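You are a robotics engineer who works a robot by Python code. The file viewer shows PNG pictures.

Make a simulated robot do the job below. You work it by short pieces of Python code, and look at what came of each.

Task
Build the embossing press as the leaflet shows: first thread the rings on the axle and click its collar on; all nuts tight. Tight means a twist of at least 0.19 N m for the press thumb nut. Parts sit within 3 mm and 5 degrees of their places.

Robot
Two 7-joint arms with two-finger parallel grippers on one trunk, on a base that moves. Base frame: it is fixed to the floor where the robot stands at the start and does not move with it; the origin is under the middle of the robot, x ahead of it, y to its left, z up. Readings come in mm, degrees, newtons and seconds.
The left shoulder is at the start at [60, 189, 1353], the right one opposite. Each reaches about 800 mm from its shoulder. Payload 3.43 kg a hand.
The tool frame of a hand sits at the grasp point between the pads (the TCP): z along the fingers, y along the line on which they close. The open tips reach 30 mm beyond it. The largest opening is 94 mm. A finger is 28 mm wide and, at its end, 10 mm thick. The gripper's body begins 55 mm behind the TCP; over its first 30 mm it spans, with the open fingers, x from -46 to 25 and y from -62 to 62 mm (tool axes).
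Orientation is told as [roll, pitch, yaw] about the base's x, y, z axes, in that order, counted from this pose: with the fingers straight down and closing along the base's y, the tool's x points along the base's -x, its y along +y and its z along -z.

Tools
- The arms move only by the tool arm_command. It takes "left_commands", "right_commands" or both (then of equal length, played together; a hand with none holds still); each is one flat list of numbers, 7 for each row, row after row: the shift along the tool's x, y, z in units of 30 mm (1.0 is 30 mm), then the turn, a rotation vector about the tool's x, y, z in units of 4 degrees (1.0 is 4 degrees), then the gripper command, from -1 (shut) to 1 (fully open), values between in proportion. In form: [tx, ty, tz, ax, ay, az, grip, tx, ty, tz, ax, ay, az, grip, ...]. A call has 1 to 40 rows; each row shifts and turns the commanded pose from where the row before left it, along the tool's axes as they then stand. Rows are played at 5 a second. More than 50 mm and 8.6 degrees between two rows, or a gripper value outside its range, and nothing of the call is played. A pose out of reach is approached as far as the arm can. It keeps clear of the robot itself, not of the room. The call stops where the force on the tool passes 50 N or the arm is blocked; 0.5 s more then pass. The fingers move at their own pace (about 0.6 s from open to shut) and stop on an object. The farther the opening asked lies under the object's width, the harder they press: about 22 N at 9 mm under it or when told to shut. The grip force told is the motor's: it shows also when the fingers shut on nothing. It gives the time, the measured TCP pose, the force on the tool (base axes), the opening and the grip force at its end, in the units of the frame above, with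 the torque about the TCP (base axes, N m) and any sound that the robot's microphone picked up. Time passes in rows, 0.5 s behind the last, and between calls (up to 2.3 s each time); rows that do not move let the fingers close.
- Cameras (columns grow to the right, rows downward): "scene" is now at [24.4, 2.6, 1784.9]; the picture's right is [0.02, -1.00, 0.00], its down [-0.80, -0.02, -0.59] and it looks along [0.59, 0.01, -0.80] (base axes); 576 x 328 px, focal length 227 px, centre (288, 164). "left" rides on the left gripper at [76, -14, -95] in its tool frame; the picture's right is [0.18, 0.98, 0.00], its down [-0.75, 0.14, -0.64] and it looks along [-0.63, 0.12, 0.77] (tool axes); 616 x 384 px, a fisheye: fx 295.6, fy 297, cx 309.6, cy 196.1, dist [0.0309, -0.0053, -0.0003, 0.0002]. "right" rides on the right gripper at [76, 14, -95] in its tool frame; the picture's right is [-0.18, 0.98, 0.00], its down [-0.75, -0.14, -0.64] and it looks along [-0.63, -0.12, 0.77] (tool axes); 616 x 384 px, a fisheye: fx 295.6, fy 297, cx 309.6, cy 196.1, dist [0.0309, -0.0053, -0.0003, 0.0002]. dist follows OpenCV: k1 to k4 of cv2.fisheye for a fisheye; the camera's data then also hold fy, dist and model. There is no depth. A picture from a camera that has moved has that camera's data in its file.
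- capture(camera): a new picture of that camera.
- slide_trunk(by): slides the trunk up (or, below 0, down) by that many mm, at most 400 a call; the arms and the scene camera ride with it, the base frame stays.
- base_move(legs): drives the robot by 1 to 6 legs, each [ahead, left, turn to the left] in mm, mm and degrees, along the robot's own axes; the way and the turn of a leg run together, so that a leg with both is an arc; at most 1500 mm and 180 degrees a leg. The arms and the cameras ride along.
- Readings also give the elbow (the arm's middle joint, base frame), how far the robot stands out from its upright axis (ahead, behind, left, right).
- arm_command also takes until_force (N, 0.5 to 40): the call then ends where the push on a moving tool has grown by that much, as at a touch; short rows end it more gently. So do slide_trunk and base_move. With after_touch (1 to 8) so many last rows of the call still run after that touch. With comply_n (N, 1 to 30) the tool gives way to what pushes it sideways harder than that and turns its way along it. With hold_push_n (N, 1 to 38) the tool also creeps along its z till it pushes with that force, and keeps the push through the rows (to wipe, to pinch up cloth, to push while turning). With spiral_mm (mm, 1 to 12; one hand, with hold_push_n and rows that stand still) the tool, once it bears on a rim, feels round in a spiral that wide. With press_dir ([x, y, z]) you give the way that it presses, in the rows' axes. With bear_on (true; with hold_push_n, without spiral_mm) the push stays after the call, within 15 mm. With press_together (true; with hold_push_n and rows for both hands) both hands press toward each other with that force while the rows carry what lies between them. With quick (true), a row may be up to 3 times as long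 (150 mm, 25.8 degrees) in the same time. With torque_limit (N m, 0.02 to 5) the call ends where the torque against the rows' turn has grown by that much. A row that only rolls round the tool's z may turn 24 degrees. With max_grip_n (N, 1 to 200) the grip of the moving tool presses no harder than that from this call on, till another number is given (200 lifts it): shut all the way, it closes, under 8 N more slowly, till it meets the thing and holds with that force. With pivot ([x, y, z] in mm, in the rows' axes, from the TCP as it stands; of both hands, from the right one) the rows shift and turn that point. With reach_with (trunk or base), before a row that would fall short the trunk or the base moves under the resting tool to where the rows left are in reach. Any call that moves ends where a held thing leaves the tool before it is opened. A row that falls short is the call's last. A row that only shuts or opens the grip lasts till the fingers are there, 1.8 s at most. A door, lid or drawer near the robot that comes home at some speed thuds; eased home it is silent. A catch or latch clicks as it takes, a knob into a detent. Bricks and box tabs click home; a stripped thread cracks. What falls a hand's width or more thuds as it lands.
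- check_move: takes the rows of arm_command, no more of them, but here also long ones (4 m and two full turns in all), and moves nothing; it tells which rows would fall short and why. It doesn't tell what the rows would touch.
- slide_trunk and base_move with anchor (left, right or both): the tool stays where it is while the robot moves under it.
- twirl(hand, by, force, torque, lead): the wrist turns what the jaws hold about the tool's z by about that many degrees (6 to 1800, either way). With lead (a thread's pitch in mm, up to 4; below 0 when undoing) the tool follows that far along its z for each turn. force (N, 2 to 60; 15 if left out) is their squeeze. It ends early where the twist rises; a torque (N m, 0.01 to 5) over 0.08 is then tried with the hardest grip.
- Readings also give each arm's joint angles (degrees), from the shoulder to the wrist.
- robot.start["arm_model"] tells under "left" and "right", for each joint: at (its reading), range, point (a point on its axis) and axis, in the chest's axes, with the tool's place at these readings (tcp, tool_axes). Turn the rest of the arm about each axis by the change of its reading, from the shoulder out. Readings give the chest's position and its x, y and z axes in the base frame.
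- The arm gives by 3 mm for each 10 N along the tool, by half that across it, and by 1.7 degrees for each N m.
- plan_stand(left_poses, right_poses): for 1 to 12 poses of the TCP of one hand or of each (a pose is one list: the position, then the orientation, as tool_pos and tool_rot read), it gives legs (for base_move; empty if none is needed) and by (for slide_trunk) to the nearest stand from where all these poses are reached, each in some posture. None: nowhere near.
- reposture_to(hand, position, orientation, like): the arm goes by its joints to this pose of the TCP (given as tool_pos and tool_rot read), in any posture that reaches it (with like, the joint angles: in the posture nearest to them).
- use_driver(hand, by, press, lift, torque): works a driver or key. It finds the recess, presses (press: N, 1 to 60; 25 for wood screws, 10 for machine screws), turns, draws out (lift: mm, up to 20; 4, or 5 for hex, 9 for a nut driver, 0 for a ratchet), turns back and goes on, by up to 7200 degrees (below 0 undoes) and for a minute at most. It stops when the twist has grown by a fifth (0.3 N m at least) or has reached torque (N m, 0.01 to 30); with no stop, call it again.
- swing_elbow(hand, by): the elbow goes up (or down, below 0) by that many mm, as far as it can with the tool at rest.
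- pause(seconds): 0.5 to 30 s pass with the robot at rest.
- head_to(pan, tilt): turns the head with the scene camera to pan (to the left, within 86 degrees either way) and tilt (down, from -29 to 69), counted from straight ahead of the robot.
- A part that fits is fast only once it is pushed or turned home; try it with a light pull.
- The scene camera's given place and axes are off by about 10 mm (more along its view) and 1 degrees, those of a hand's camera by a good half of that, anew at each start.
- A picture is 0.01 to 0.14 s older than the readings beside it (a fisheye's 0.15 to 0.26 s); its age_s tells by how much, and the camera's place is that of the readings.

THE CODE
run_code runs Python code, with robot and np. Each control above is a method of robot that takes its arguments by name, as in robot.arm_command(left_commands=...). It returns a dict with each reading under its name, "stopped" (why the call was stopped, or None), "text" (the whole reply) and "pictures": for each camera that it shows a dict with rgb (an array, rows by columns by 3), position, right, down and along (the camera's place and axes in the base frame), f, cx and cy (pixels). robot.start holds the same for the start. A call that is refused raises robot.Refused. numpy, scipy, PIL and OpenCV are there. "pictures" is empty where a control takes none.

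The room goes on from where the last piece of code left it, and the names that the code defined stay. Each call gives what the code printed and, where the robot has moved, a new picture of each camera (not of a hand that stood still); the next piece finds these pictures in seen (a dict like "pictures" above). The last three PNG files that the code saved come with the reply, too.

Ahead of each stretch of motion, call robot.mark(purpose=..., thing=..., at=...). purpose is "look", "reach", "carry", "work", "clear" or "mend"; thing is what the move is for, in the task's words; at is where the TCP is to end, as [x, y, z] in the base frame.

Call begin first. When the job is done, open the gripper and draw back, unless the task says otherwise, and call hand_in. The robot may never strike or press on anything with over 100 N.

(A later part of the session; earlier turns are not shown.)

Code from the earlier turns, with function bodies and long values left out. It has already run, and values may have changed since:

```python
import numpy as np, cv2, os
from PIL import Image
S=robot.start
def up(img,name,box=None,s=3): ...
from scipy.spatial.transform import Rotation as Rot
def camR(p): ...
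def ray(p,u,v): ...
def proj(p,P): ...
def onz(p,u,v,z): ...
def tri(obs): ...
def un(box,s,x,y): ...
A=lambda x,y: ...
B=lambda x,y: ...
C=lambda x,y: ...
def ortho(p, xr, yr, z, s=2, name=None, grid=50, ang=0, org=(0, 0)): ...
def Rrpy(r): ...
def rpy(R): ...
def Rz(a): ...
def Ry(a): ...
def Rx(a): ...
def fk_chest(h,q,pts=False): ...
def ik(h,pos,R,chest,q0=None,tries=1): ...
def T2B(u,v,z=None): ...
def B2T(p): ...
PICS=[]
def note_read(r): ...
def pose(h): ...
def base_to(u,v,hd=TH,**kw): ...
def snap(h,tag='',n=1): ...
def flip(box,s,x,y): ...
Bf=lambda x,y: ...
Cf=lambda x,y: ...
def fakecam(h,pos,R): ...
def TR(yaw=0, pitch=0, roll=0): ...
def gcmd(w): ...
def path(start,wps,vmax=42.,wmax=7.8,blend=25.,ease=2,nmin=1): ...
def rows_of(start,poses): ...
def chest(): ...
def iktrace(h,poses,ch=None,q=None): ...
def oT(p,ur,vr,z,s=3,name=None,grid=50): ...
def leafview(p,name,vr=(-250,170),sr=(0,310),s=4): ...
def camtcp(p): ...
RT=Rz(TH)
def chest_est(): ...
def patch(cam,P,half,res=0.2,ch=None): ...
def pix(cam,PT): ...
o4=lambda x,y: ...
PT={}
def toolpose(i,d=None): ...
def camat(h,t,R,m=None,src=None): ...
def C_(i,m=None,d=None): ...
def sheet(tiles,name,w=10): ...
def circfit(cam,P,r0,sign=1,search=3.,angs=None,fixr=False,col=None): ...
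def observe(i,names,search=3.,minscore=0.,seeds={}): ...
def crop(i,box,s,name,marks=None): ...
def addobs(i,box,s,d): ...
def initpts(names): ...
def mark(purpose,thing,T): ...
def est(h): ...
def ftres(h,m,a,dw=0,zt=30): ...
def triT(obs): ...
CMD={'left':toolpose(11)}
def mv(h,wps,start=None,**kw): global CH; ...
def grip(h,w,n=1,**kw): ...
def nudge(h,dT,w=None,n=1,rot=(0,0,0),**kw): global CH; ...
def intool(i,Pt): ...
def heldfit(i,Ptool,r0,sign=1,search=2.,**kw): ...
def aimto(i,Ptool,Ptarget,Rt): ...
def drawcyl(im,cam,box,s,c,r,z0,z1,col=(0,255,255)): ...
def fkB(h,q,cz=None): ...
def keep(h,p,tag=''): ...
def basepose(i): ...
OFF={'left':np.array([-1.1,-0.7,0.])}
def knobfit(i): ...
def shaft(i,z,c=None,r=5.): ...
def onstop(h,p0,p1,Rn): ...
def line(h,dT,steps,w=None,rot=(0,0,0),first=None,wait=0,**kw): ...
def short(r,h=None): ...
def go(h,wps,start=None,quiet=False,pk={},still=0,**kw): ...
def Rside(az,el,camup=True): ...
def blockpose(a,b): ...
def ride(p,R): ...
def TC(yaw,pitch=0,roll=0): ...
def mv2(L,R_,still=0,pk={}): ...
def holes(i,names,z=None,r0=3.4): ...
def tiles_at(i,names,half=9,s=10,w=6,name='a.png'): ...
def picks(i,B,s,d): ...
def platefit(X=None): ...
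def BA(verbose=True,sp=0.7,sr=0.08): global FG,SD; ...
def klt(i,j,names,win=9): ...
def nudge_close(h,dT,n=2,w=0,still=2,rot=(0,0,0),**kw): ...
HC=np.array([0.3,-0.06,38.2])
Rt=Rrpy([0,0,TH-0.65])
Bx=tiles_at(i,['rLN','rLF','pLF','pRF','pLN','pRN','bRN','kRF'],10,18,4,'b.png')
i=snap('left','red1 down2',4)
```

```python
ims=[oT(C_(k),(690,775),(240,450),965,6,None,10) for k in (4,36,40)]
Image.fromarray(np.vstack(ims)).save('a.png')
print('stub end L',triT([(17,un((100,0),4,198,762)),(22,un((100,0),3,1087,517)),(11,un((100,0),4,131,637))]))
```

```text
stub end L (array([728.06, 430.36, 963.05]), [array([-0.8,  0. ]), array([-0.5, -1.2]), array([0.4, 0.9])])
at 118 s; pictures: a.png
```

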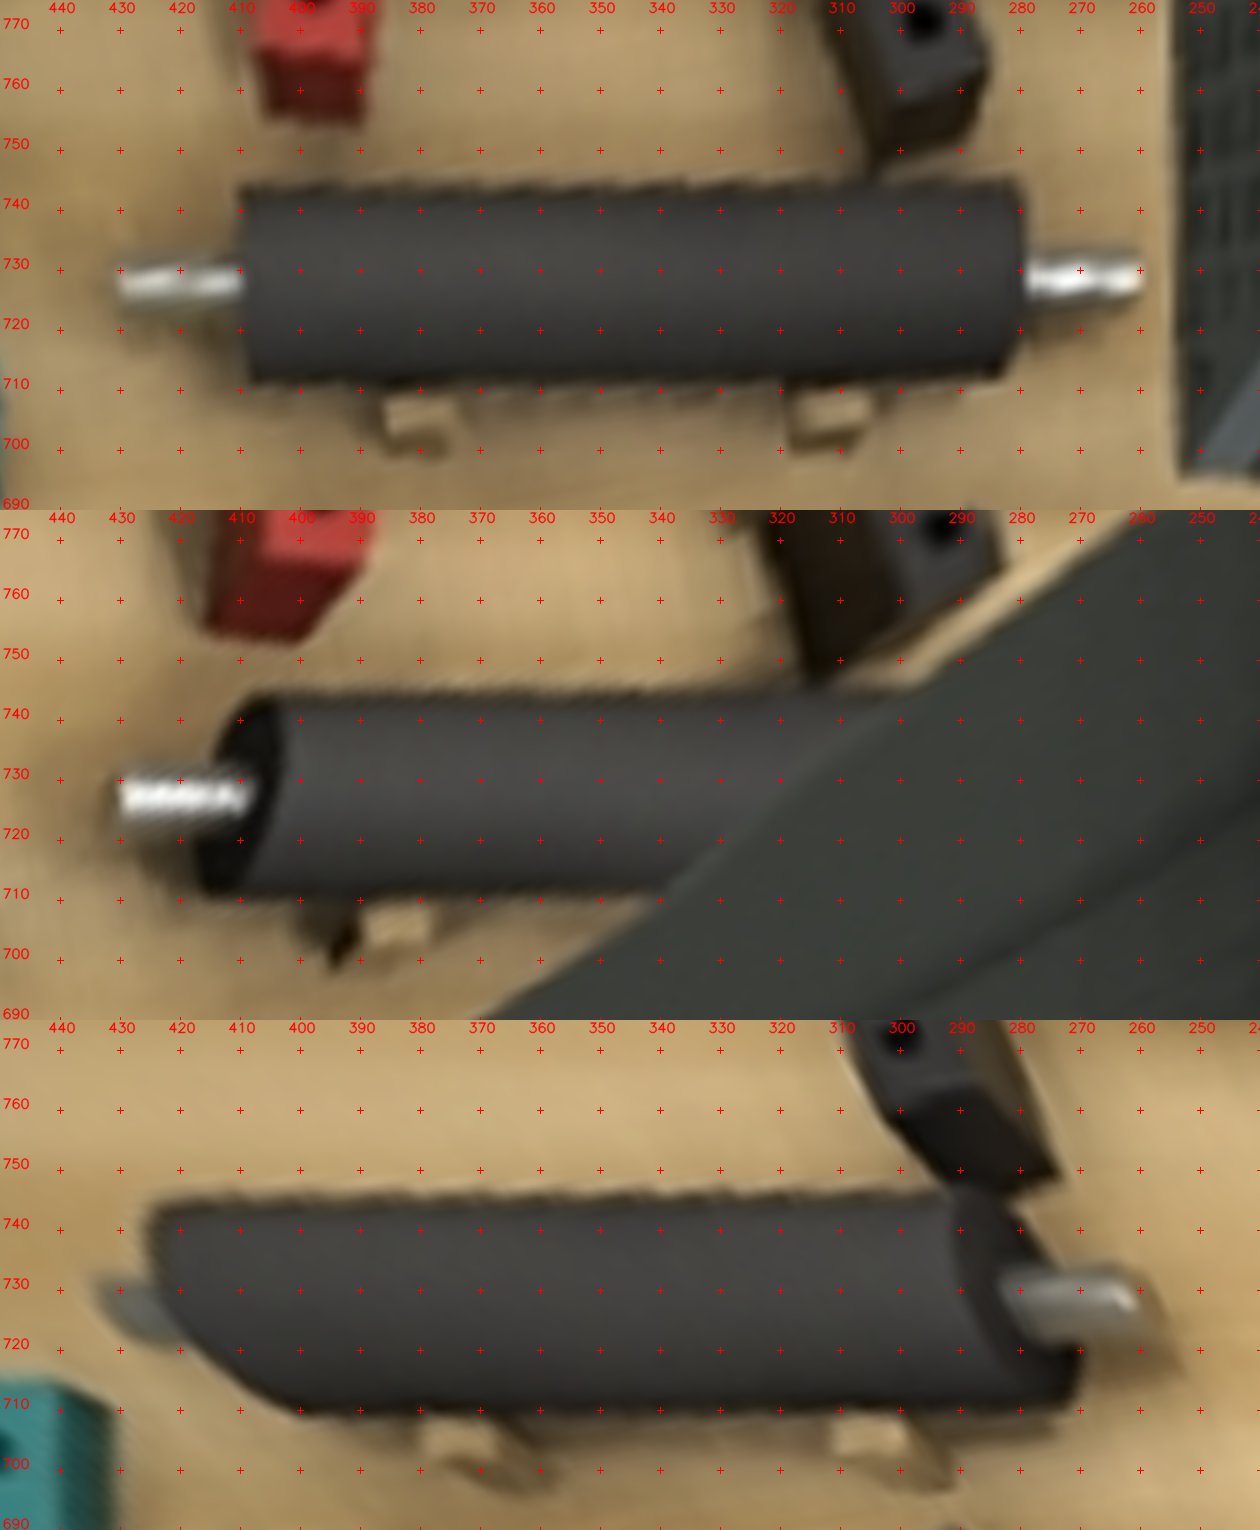

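```python
j=snap('right','left hand view',4); print(j)
t,R=toolpose(51)
M={'cam':B2T(C_(51)['position']),'tcp':B2T(t),'palm':B2T(t+R@[0,0,-55]),'z-70':B2T(t+R@[71,-9,-70]),'x100':B2T(t+R@[100,-9,-94])}
im=crop(j,(230,120,460,330),6,None,M); Image.fromarray(im).save('a.png')
up(S['pictures']['scene']['rgb'],'b.png',(285,140,345,200),14)
```

```text
52
at 118 s; pictures: a.png, b.png
```

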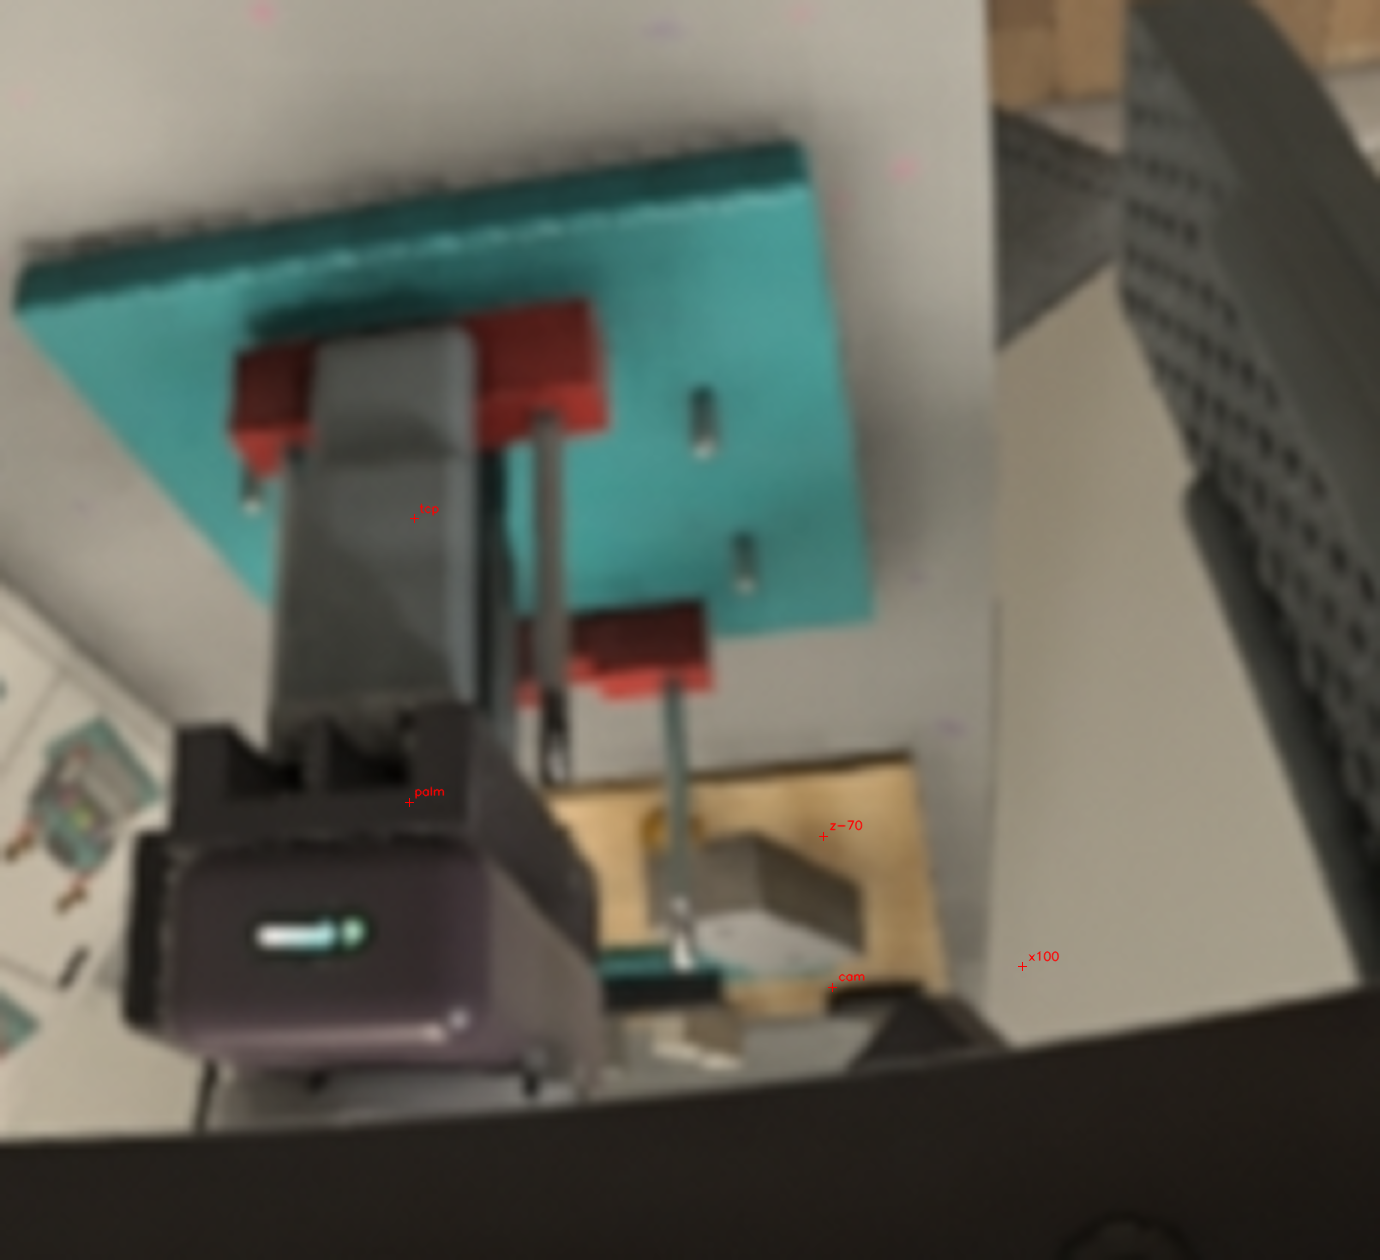

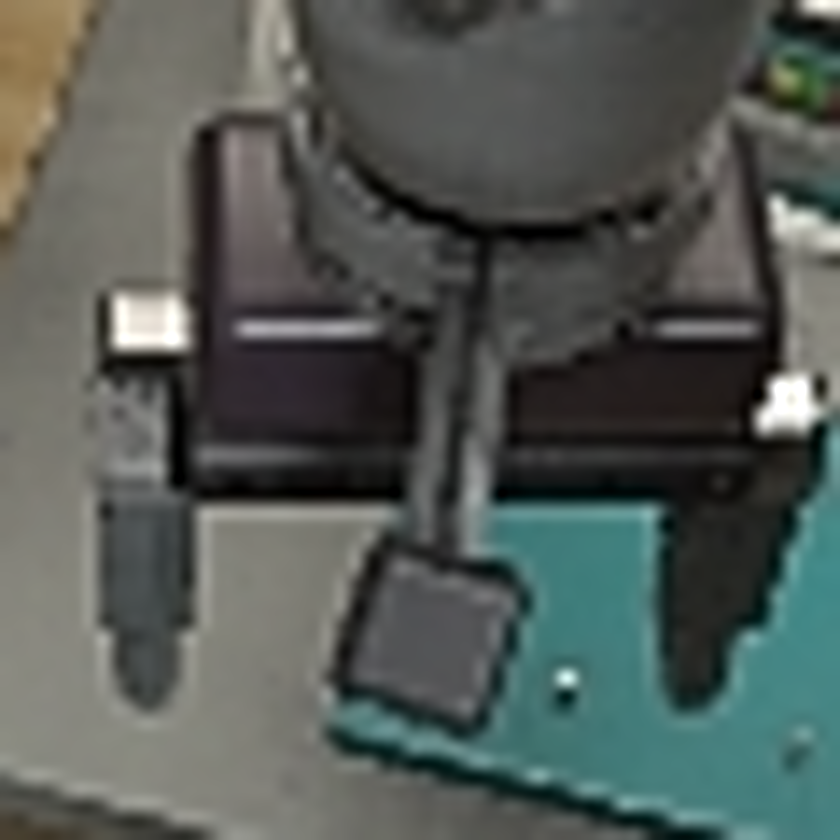

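```python
mark('clear','red block',(576,-102,1120))
r=grip('left',32,1)
p=B2T(CMD['left'][0]); OFF['left']=np.array([-0.3,0.5,-0.5]); G=np.array([728.3,345.2,985.])-OFF['left']
ROFF=Rot.from_rotvec(RT@np.radians([0.2,0.0,0.0])).as_matrix()
mark('reach','roller',(728.3,345.2,985))
r=mv('left',[((p[0],p[1],1135),CMD['left'][1],32),((640,120,1115),TC(-50),44),((G[0],G[1],1055),TC(-89.6),44),(G,TC(-89.6),44)],pk=dict(blend=35,ease=3))
i=snap('left','at roller',4); j=snap('right','red1 placed',4); print(i,j)
crop(i,(60,0,556,300),3,'a.png',{n:PT[n] for n in PT})
up(PICS[j]['rgb'][::-1,::-1].copy(),'b.png',(210,80,400,260),4)
```

```text
t 118.2 stopped: None |  | chest z 1360.5
left T=[ 577.09 -101.48  999.2 ] rot=[ 0.2 -0.1 -0.6] F(T)=[-0.44  0.08  0.4 ] M(T)=[0.02 0.02 0.05] w=32.3 gf=0.1 q=[-58.3, 68.9, 16.1, 57.0, -0.2, 38.0, 57.8]
rows 20
t 122.6 stopped: None |  | chest z 1360.3
left T=[728.87 346.27 979.3 ] rot=[  0.1   0.1 -89.9] F(T)=[-0.02  0.41 -0.3 ] M(T)=[-0.   -0.03 -0.02] w=43.6 gf=0.1 q=[2.6, 55.6, 29.7, 74.8, -0.1, 19.7, -92.4]
  aim [728.6 344.7 985.5] fk [727.77 346.69 981.6 ] rot err [-0.05 -0.18 -0.25]
53 54
at 123 s; pictures: scene, left, a.png, b.png
```

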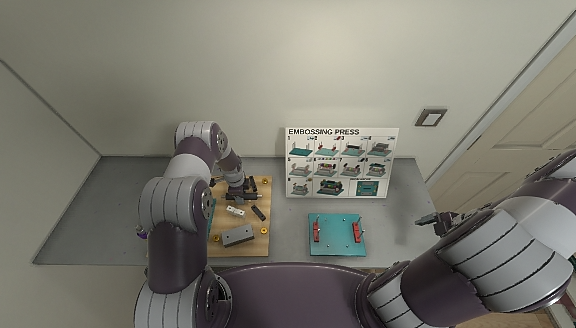

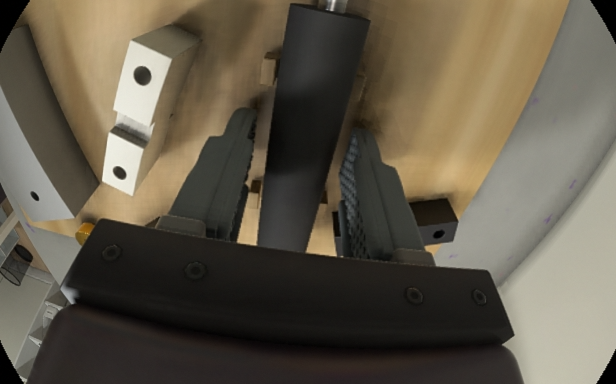

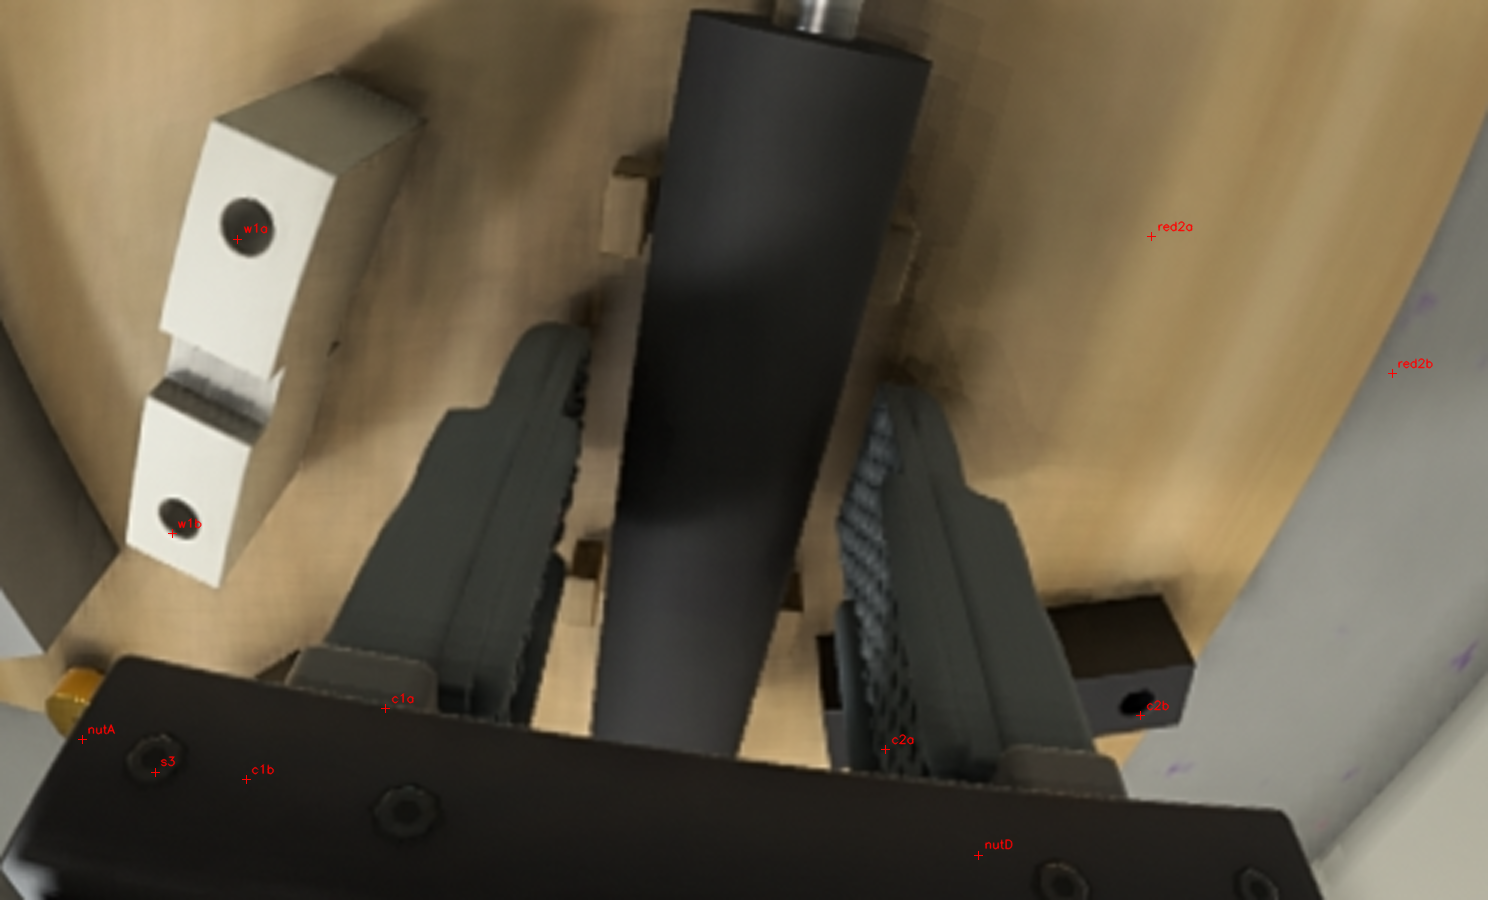

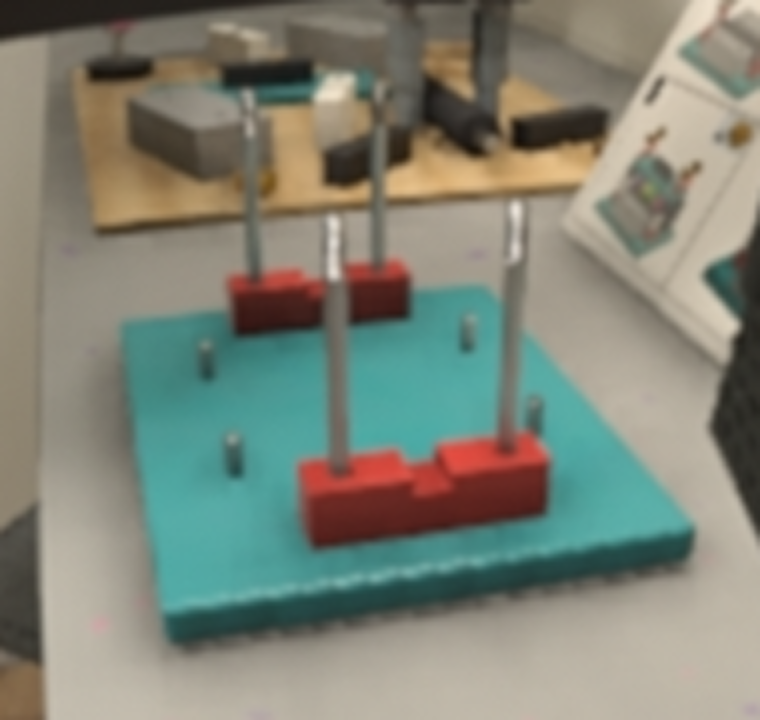

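```python
observe(53,['w1a','w1b','c2b','g1b'],4,0.8); BA(53)
def err(i):
    t,R=toolpose(i); a=CMD[PICS[i]['cam']]; return B2T(t)-B2T(a[0]),np.degrees(RT.T@Rot.from_matrix(R@a[1].T).as_rotvec())
def sync(i,gp=0.6,gr=0.4):
    h=PICS[i]['cam']; e,w=err(i); p,R=CMD[h]; CMD[h]=(p+RT@(e*gp),Rot.from_rotvec(RT@np.radians(w)*gr).as_matrix()@R); print('err',e,w)
for k in (37,40,41,43,44,45,46,48,49,50,51,53):
    a=PICS[k]['aim']; t,R=toolpose(k); print(k,B2T(t)-B2T(a[0]),np.degrees(RT.T@Rot.from_matrix(R@a[1].T).as_rotvec()))
print(B2T(toolpose(53)[0]))
p,R=CMD['left']; CMD['left']=(p+RT@np.array([-0.3,0.8,-4.2]),Rot.from_rotvec(RT@np.radians([-0.15,-0.05,0])).as_matrix()@R)
OFF['left']=np.zeros(3); ROFF=np.eye(3)
r=grip('left',0,3)
i=snap('left','hold roller',4); observe(i,['w1a','w1b','c2b','g1b'],4,0.8); BA(i); print(B2T(toolpose(i)[0]),rpy(toolpose(i)[1]))
def tooldraw(im,i,box,s,P,col=(0,255,255)):
    cam=camat(PICS[i]['cam'],np.zeros(3),np.eye(3),None,PICS[i]); u=proj(cam,np.asarray(P,float))
    cv2.polylines(im,[(((u-box[:2]+.5)*s-.5)*16).astype(np.int32)],False,col,1,cv2.LINE_AA,4)
def xcirc(x,y,z,r): a=np.radians(np.arange(0,361,10)); return np.c_[np.full(len(a),x),y+r*np.cos(a),z+r*np.sin(a)]
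c=intool(i,[728.3,345.2,963.2]); print(c)
box=np.array((230,0,400,260)); im=crop(i,box,5,None); im=np.clip(im*1.6,0,255).astype(np.uint8)
for x in (65,30,-30,-60): tooldraw(im,i,box,5,xcirc(c[0]+x,0,c[2],15))
tooldraw(im,i,box,5,xcirc(c[0]+65,0,c[2],5))
Image.fromarray(im).save('a.png')
```

```text
mount L [-5.25  4.67  0.69  0.1  -0.17 -0.79] plate (array([576.89, -27.14]), np.float64(-0.6782072805512916)) tips z 1051.7
53 left 4 rms 0.19 [ 0.19 -0.54  2.68 -0.03  0.07  0.  ] []
37 [ 0.53 -0.15  0.86] [-0.25  0.14 -0.03]
40 [0.75 0.1  1.28] [-0.27  0.03 -0.3 ]
41 [-0.61  3.14  1.53] [-0.15  0.01 -0.26]
43 [-0.    2.58  3.11] [-0.12  0.01 -0.25]
44 [-0.88  0.78  0.79] [-0.07  0.02 -0.25]
45 [-0.45  1.01  1.27] [-0.09  0.04 -0.24]
46 [-1.12  3.26 -4.09] [-0.49 -0.13  0.14]
48 [-1.7   1.65 -3.49] [-0.38 -0.1   0.09]
49 [-1.51  0.06 -1.01] [0.01 0.22 0.04]
50 [-0.66  0.41 -1.86] [-0.38 -0.09  0.11]
51 [-0.29  0.86 -2.12] [-0.1  -0.09  0.12]
53 [-0.13  1.5  -2.45] [-0.12 -0.06 -0.28]
[728.47 346.2  983.05]
t 123.5 stopped: None |  | chest z 1360.3
left T=[729.01 346.83 980.4 ] rot=[  0.1   0.1 -89.9] F(T)=[ 0.67 -0.85  2.3 ] M(T)=[-0.02 -0.01  0.  ] w=29.3 gf=22.1 q=[2.5, 55.6, 29.7, 74.8, -0.2, 19.8, -92.2]
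mount L [-5.26  4.66  0.7   0.1  -0.17 -0.79] plate (array([576.89, -27.13]), np.float64(-0.6779427906427233)) tips z 1051.7
55 left 4 rms 0.05 [ 0.03 -0.12 -0.3   0.01 -0.01  0.02] []
[728.53 346.04 980.36] [   0.13    0.14 -106.35]
[-0.88 -0.27 17.16]
at 124 s; pictures: scene, left, a.png
```

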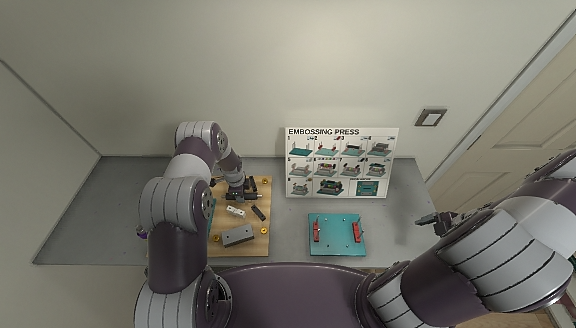

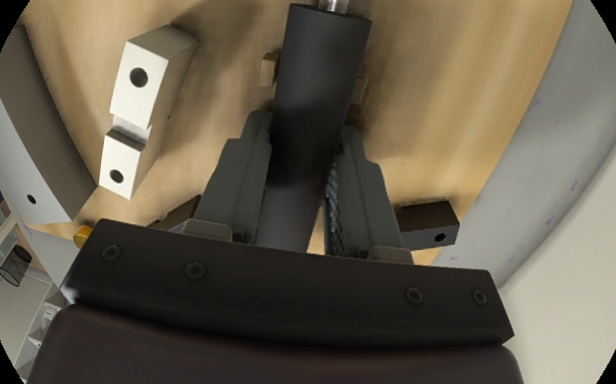

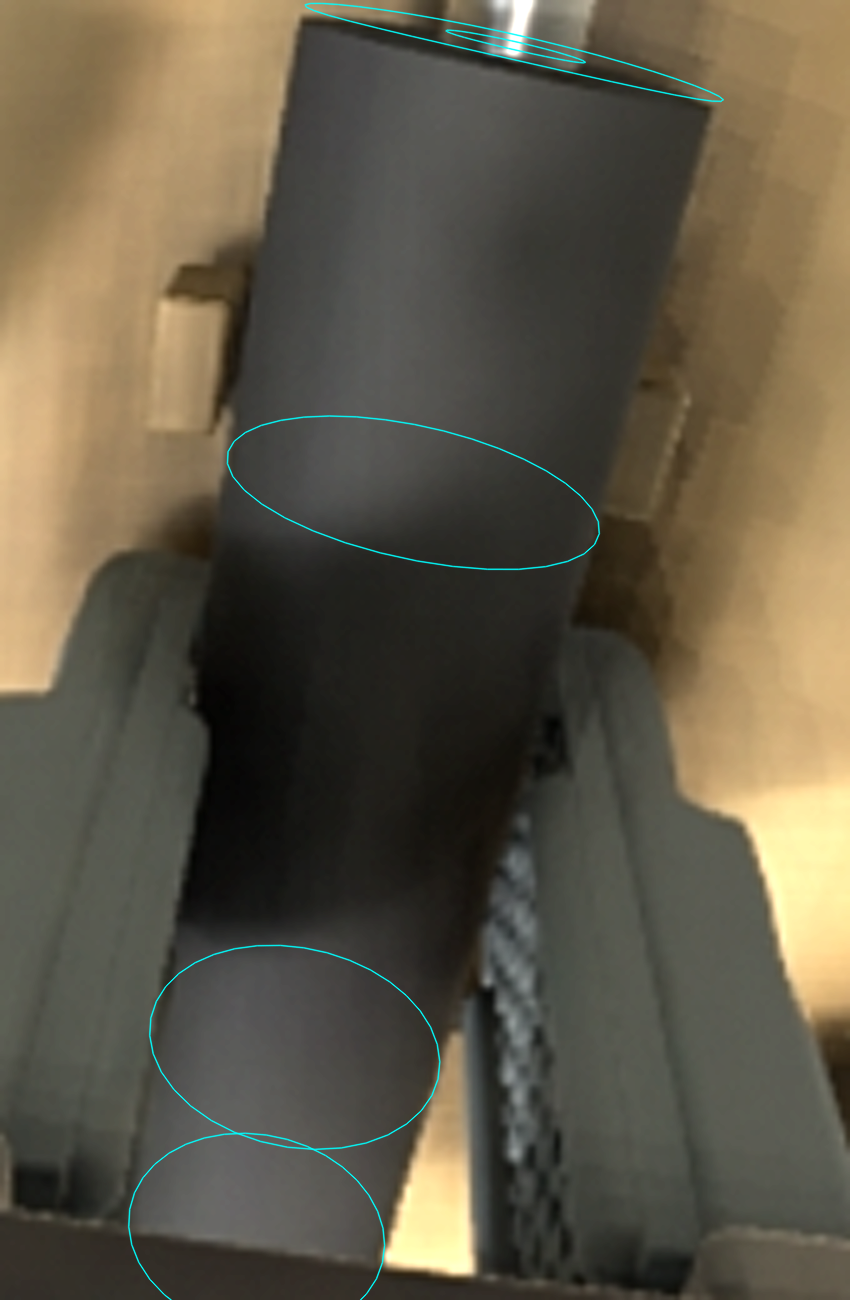

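```python
HC=np.array([-0.8,-0.1,17.2]); pc,pyaw,_=platefit(); Rt=TR(-90+pyaw)
B_=np.r_[pc,996]-B2T(Rt@HC); print(B_)
mark('carry','roller',(pc[0],pc[1],992.7))
p=B2T(CMD['left'][0])
r=mv('left',[((p[0],p[1],1060),CMD['left'][1]),((640,150,1115),Rt),((B_[0],B_[1],1115),Rt),(B_,Rt)],pk=dict(blend=35,ease=4),still=3)
i=snap('left','roller over',4); j=snap('right','roller over',4); print(i,j)
Bx=tiles_at(i,['rLN','rLF','pLF','pRF','pLN','pRN','rRN','rRF'],10,18,4,'b.png')
crop(i,(60,0,556,300),3,'a.png',{n:PT[n] for n in PT})
up(PICS[j]['rgb'][::-1,::-1].copy(),'c.png',(210,80,400,260),4)
```

```text
[ 577.    -26.33 1013.2 ]
rows 21
t 127.8 stopped: None |  | chest z 1360.0
left T=[ 577.73  -24.42 1017.6 ] rot=[  0.    0.1 -90.8] F(T)=[-0.17 -1.2  -2.7 ] M(T)=[0.02 0.02 0.  ] w=29.3 gf=21.7 q=[-52.8, 52.8, 27.3, 73.4, 0.1, 26.4, -38.1]
  aim [ 577.    -26.33 1013.2 ] fk [ 577.55  -23.78 1017.53] rot err [ 0.01 -0.01 -0.09]
56 57
at 128 s; pictures: scene, left, b.png, a.png, c.png
```

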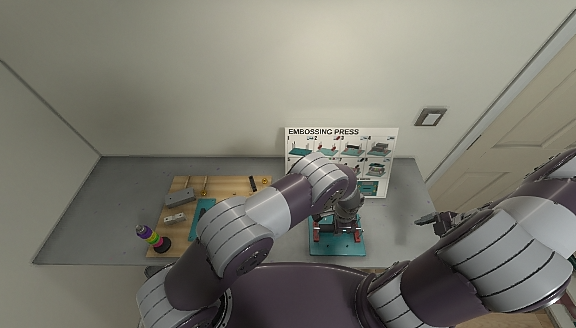

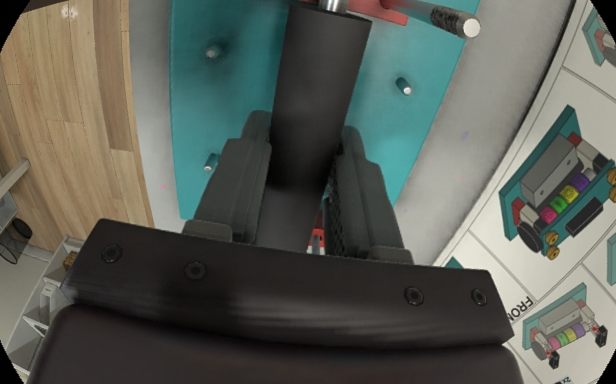

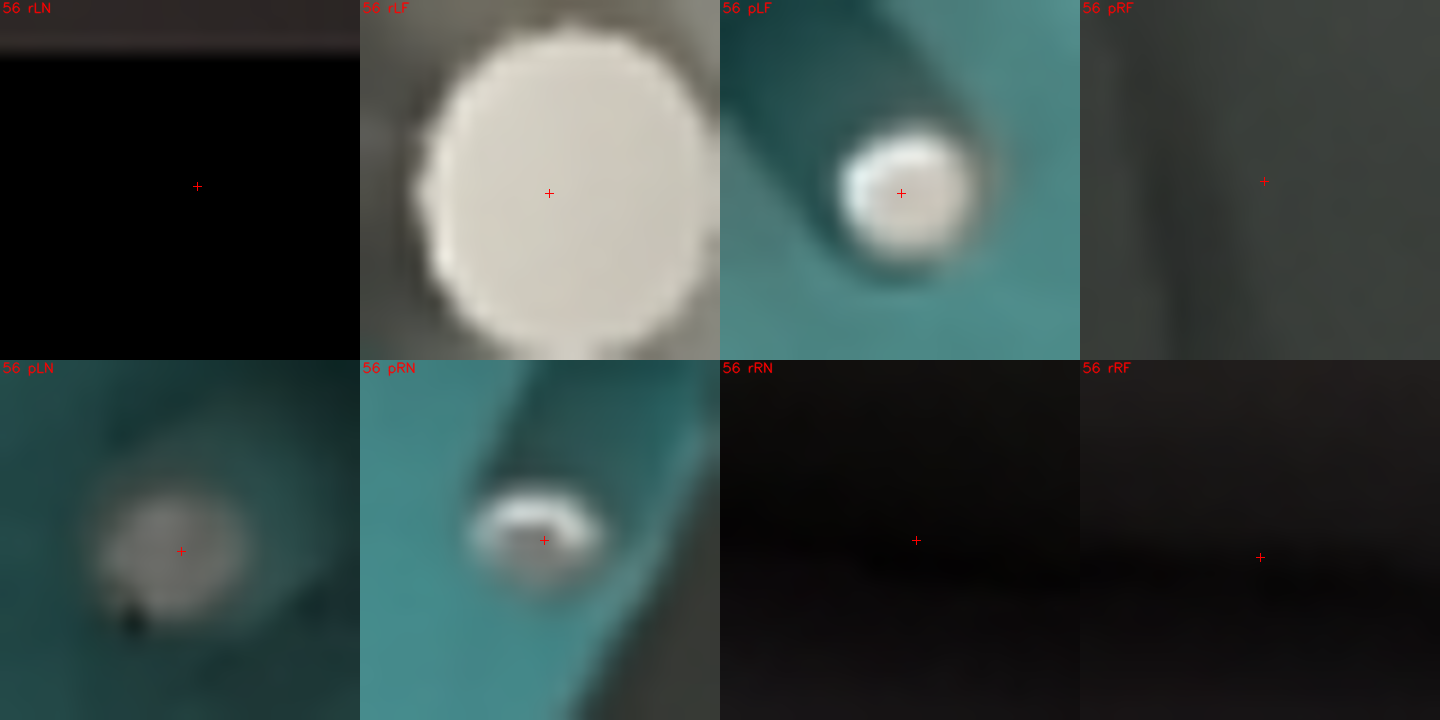

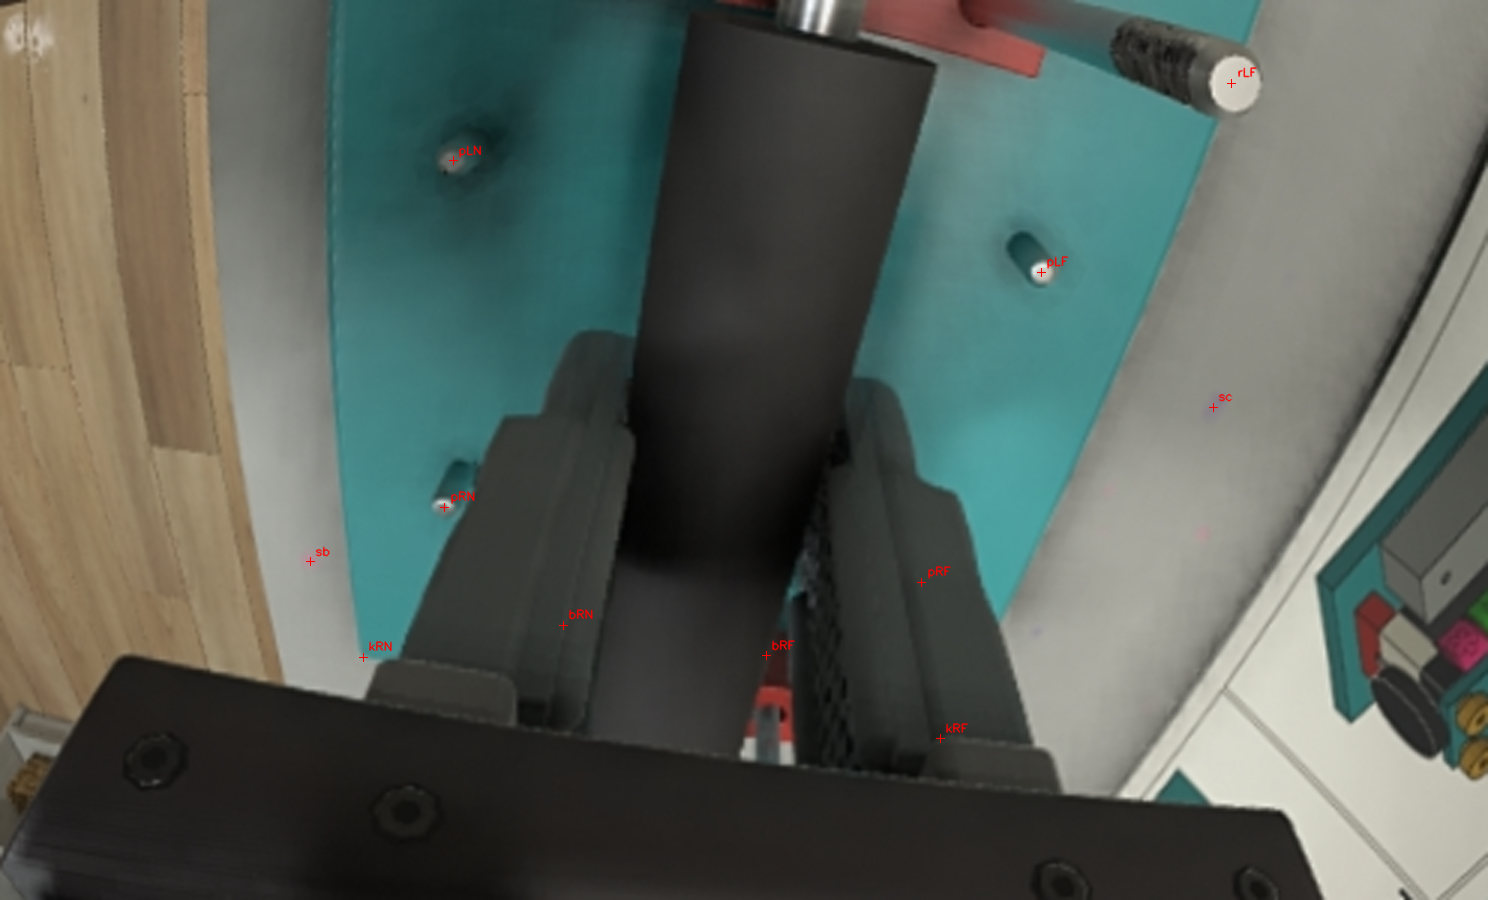

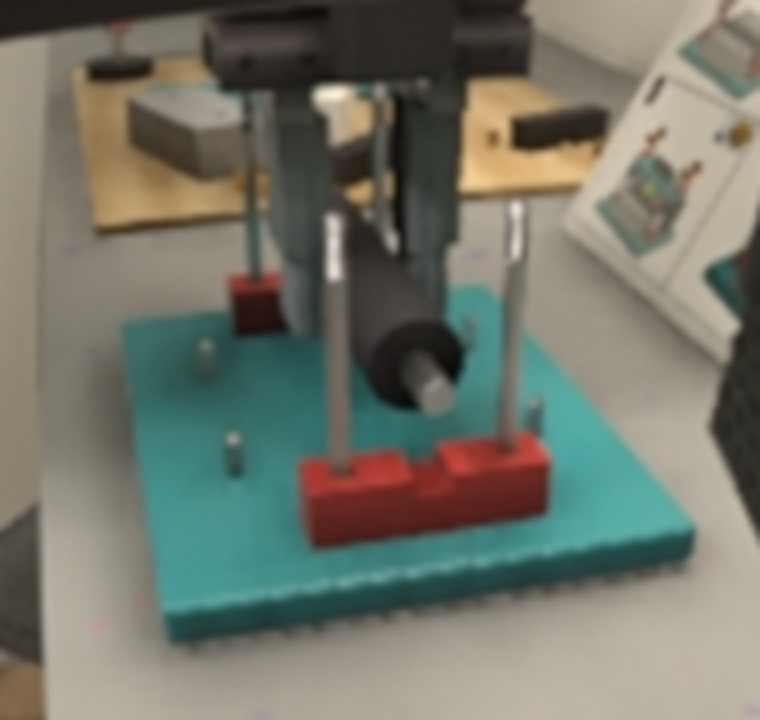

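```python
picks(56,Bx,18,dict(rLF=(570,190),pLF=(908,196),pLN=(170,555),pRN=(538,543)))
print(klt(38,57,['rRN','rRF','pRN','pLN']))
BA(56); print(B2T(toolpose(56)[0]),rpy(toolpose(56)[1]),err(56))
o,d=ray(C_(57),*flip((210,80),4,433,397)); o,d=B2T(o),B2T(d); vv=B2T(toolpose(56)[0])[1]-0.8-85
print('far stub end',o+d*(vv-o[1])/d[1])
box=np.array((230,0,400,120)); ims=[]
for k in (55,56):
    im=crop(k,box,5,None); im=np.clip(im*1.5,0,255).astype(np.uint8)
    for x in (63.2,30): tooldraw(im,k,box,5,xcirc(x,-0.1,17.2,15))
    ims.append(im)
Image.fromarray(np.hstack(ims)).save('a.png')
oT(C_(56),(535,620),(20,65),975.5,12,'b.png',10)
pc,pyaw,_=platefit(); print(aimto(56,HC,np.r_[pc,996],TR(-90+pyaw)))
```

```text
[('rRN', 0.85), ('rRF', 0.98), ('pRN', 'x', 0.7), ('pLN', 'x', 0.73)]
mount L [-5.24  4.67  0.67  0.1  -0.17 -0.79] plate (array([576.85, -27.1 ]), np.float64(-0.6838157810878501)) tips z 1051.7
56 left 4 rms 0.13 [ 0.02 -0.09 -0.53 -0.01  0.   -0.01] []
57 right 2 rms 0.47 [ 0.29 -0.22  0.06  0.   -0.03 -0.01] []
[ 577.93  -24.35 1016.63] [  -0.01    0.07 -107.3 ] (array([0.93, 1.98, 3.43]), array([ 0.07,  0.01, -0.12]))
far stub end [ 576.23 -110.15 1000.27]
(array([-0.98, -1.95, -3.43]), array([-0.07, -0.01,  0.11]))
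at 128 s; pictures: a.png, b.png
```

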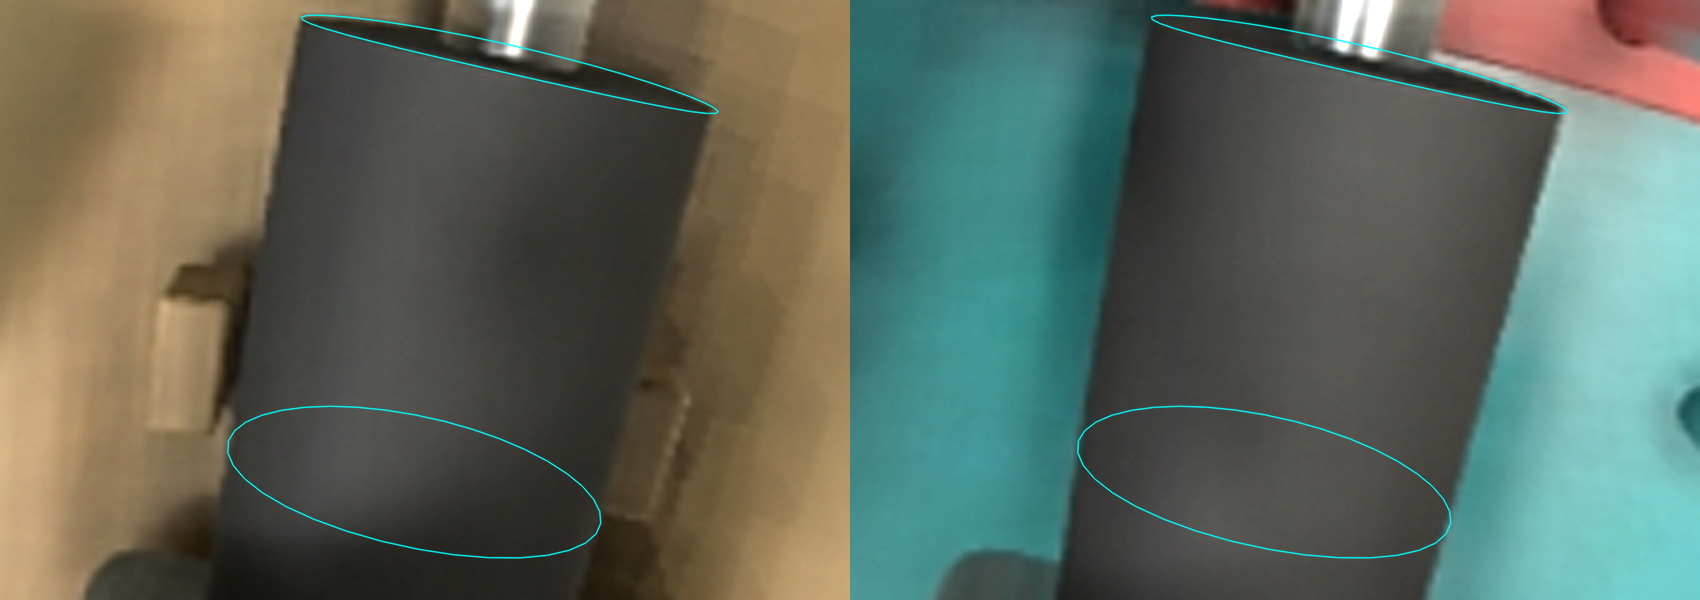

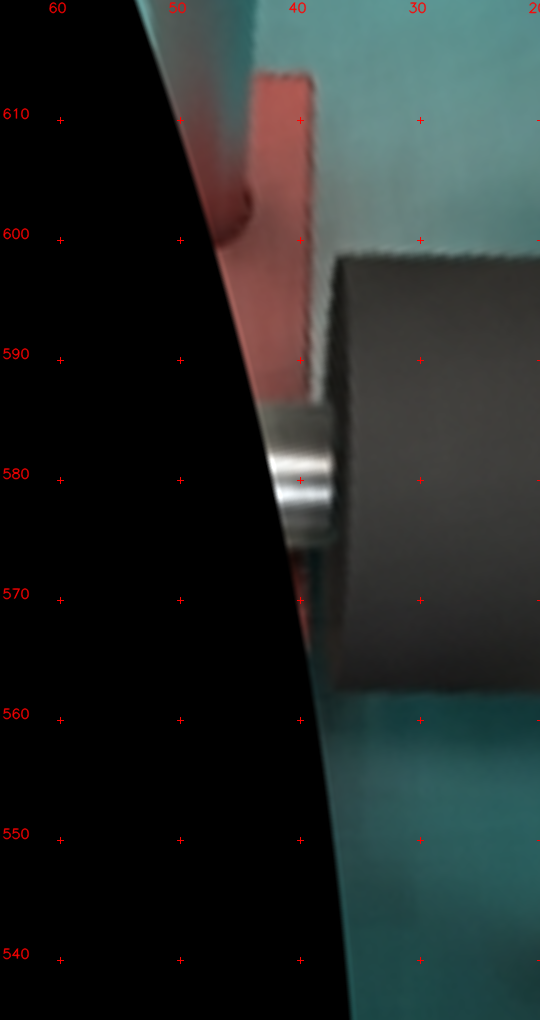

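```python
OFF['left']=np.array([0.5,1,2.5])
r=line('left',(0,0,-27),[1,1.5,2,3,3,3,3,3,2,2,2,1.5],first=(-0.6,-1.4,0),rot=(0,0,0.1),until_force=3)
i=snap('left','roller down',4); j=snap('right','roller down',4); print(klt(56,i,['pLF','pLN','pRN'])); BA(i)
print(B2T(toolpose(i)[0]),B2T(toolpose(i)[0]+toolpose(i)[1]@HC),err(i))
crop(i,(160,0,520,260),3,'a.png')
up(PICS[j]['rgb'][::-1,::-1].copy(),'c.png',(240,110,380,250),6)
```

```text
t 130.7 stopped: stopped in row 12 (left hand): the force on the tool changed by as much as was asked; the commanded pose now lies on the row's line, as far along as the tool got |  | chest z 1359.9
left T=[575.86 -27.27 993.5 ] rot=[  0.    0.1 -90.8] F(T)=[ 0.88 -1.2  -3.3 ] M(T)=[0.04 0.   0.04] w=29.3 gf=21.8 q=[-53.2, 56.8, 27.3, 70.7, 0.1, 25.2, -37.7]
  aim [576.4  -27.73 986.2 ] cmd [576.4  -27.73 991.13] fk [575.08 -25.56 993.69] rot err [ 0.09  0.05 -0.19]
[('pLF', 0.98), ('pLN', 0.94), ('pRN', 'x', 0.85)]
mount L [-5.25  4.68  0.69  0.1  -0.17 -0.79] plate (array([576.82, -27.06]), np.float64(-0.6799423790070988)) tips z 1051.8
58 left 2 rms 0.13 [ 0.4  -0.35 -0.58 -0.01 -0.02 -0.05] []
[576.13 -26.91 992.53] [576.01 -27.7  975.33] (array([-0.27,  0.82,  1.4 ]), array([ 0.05,  0.03, -0.23]))
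at 131 s; pictures: scene, left, a.png, c.png
```

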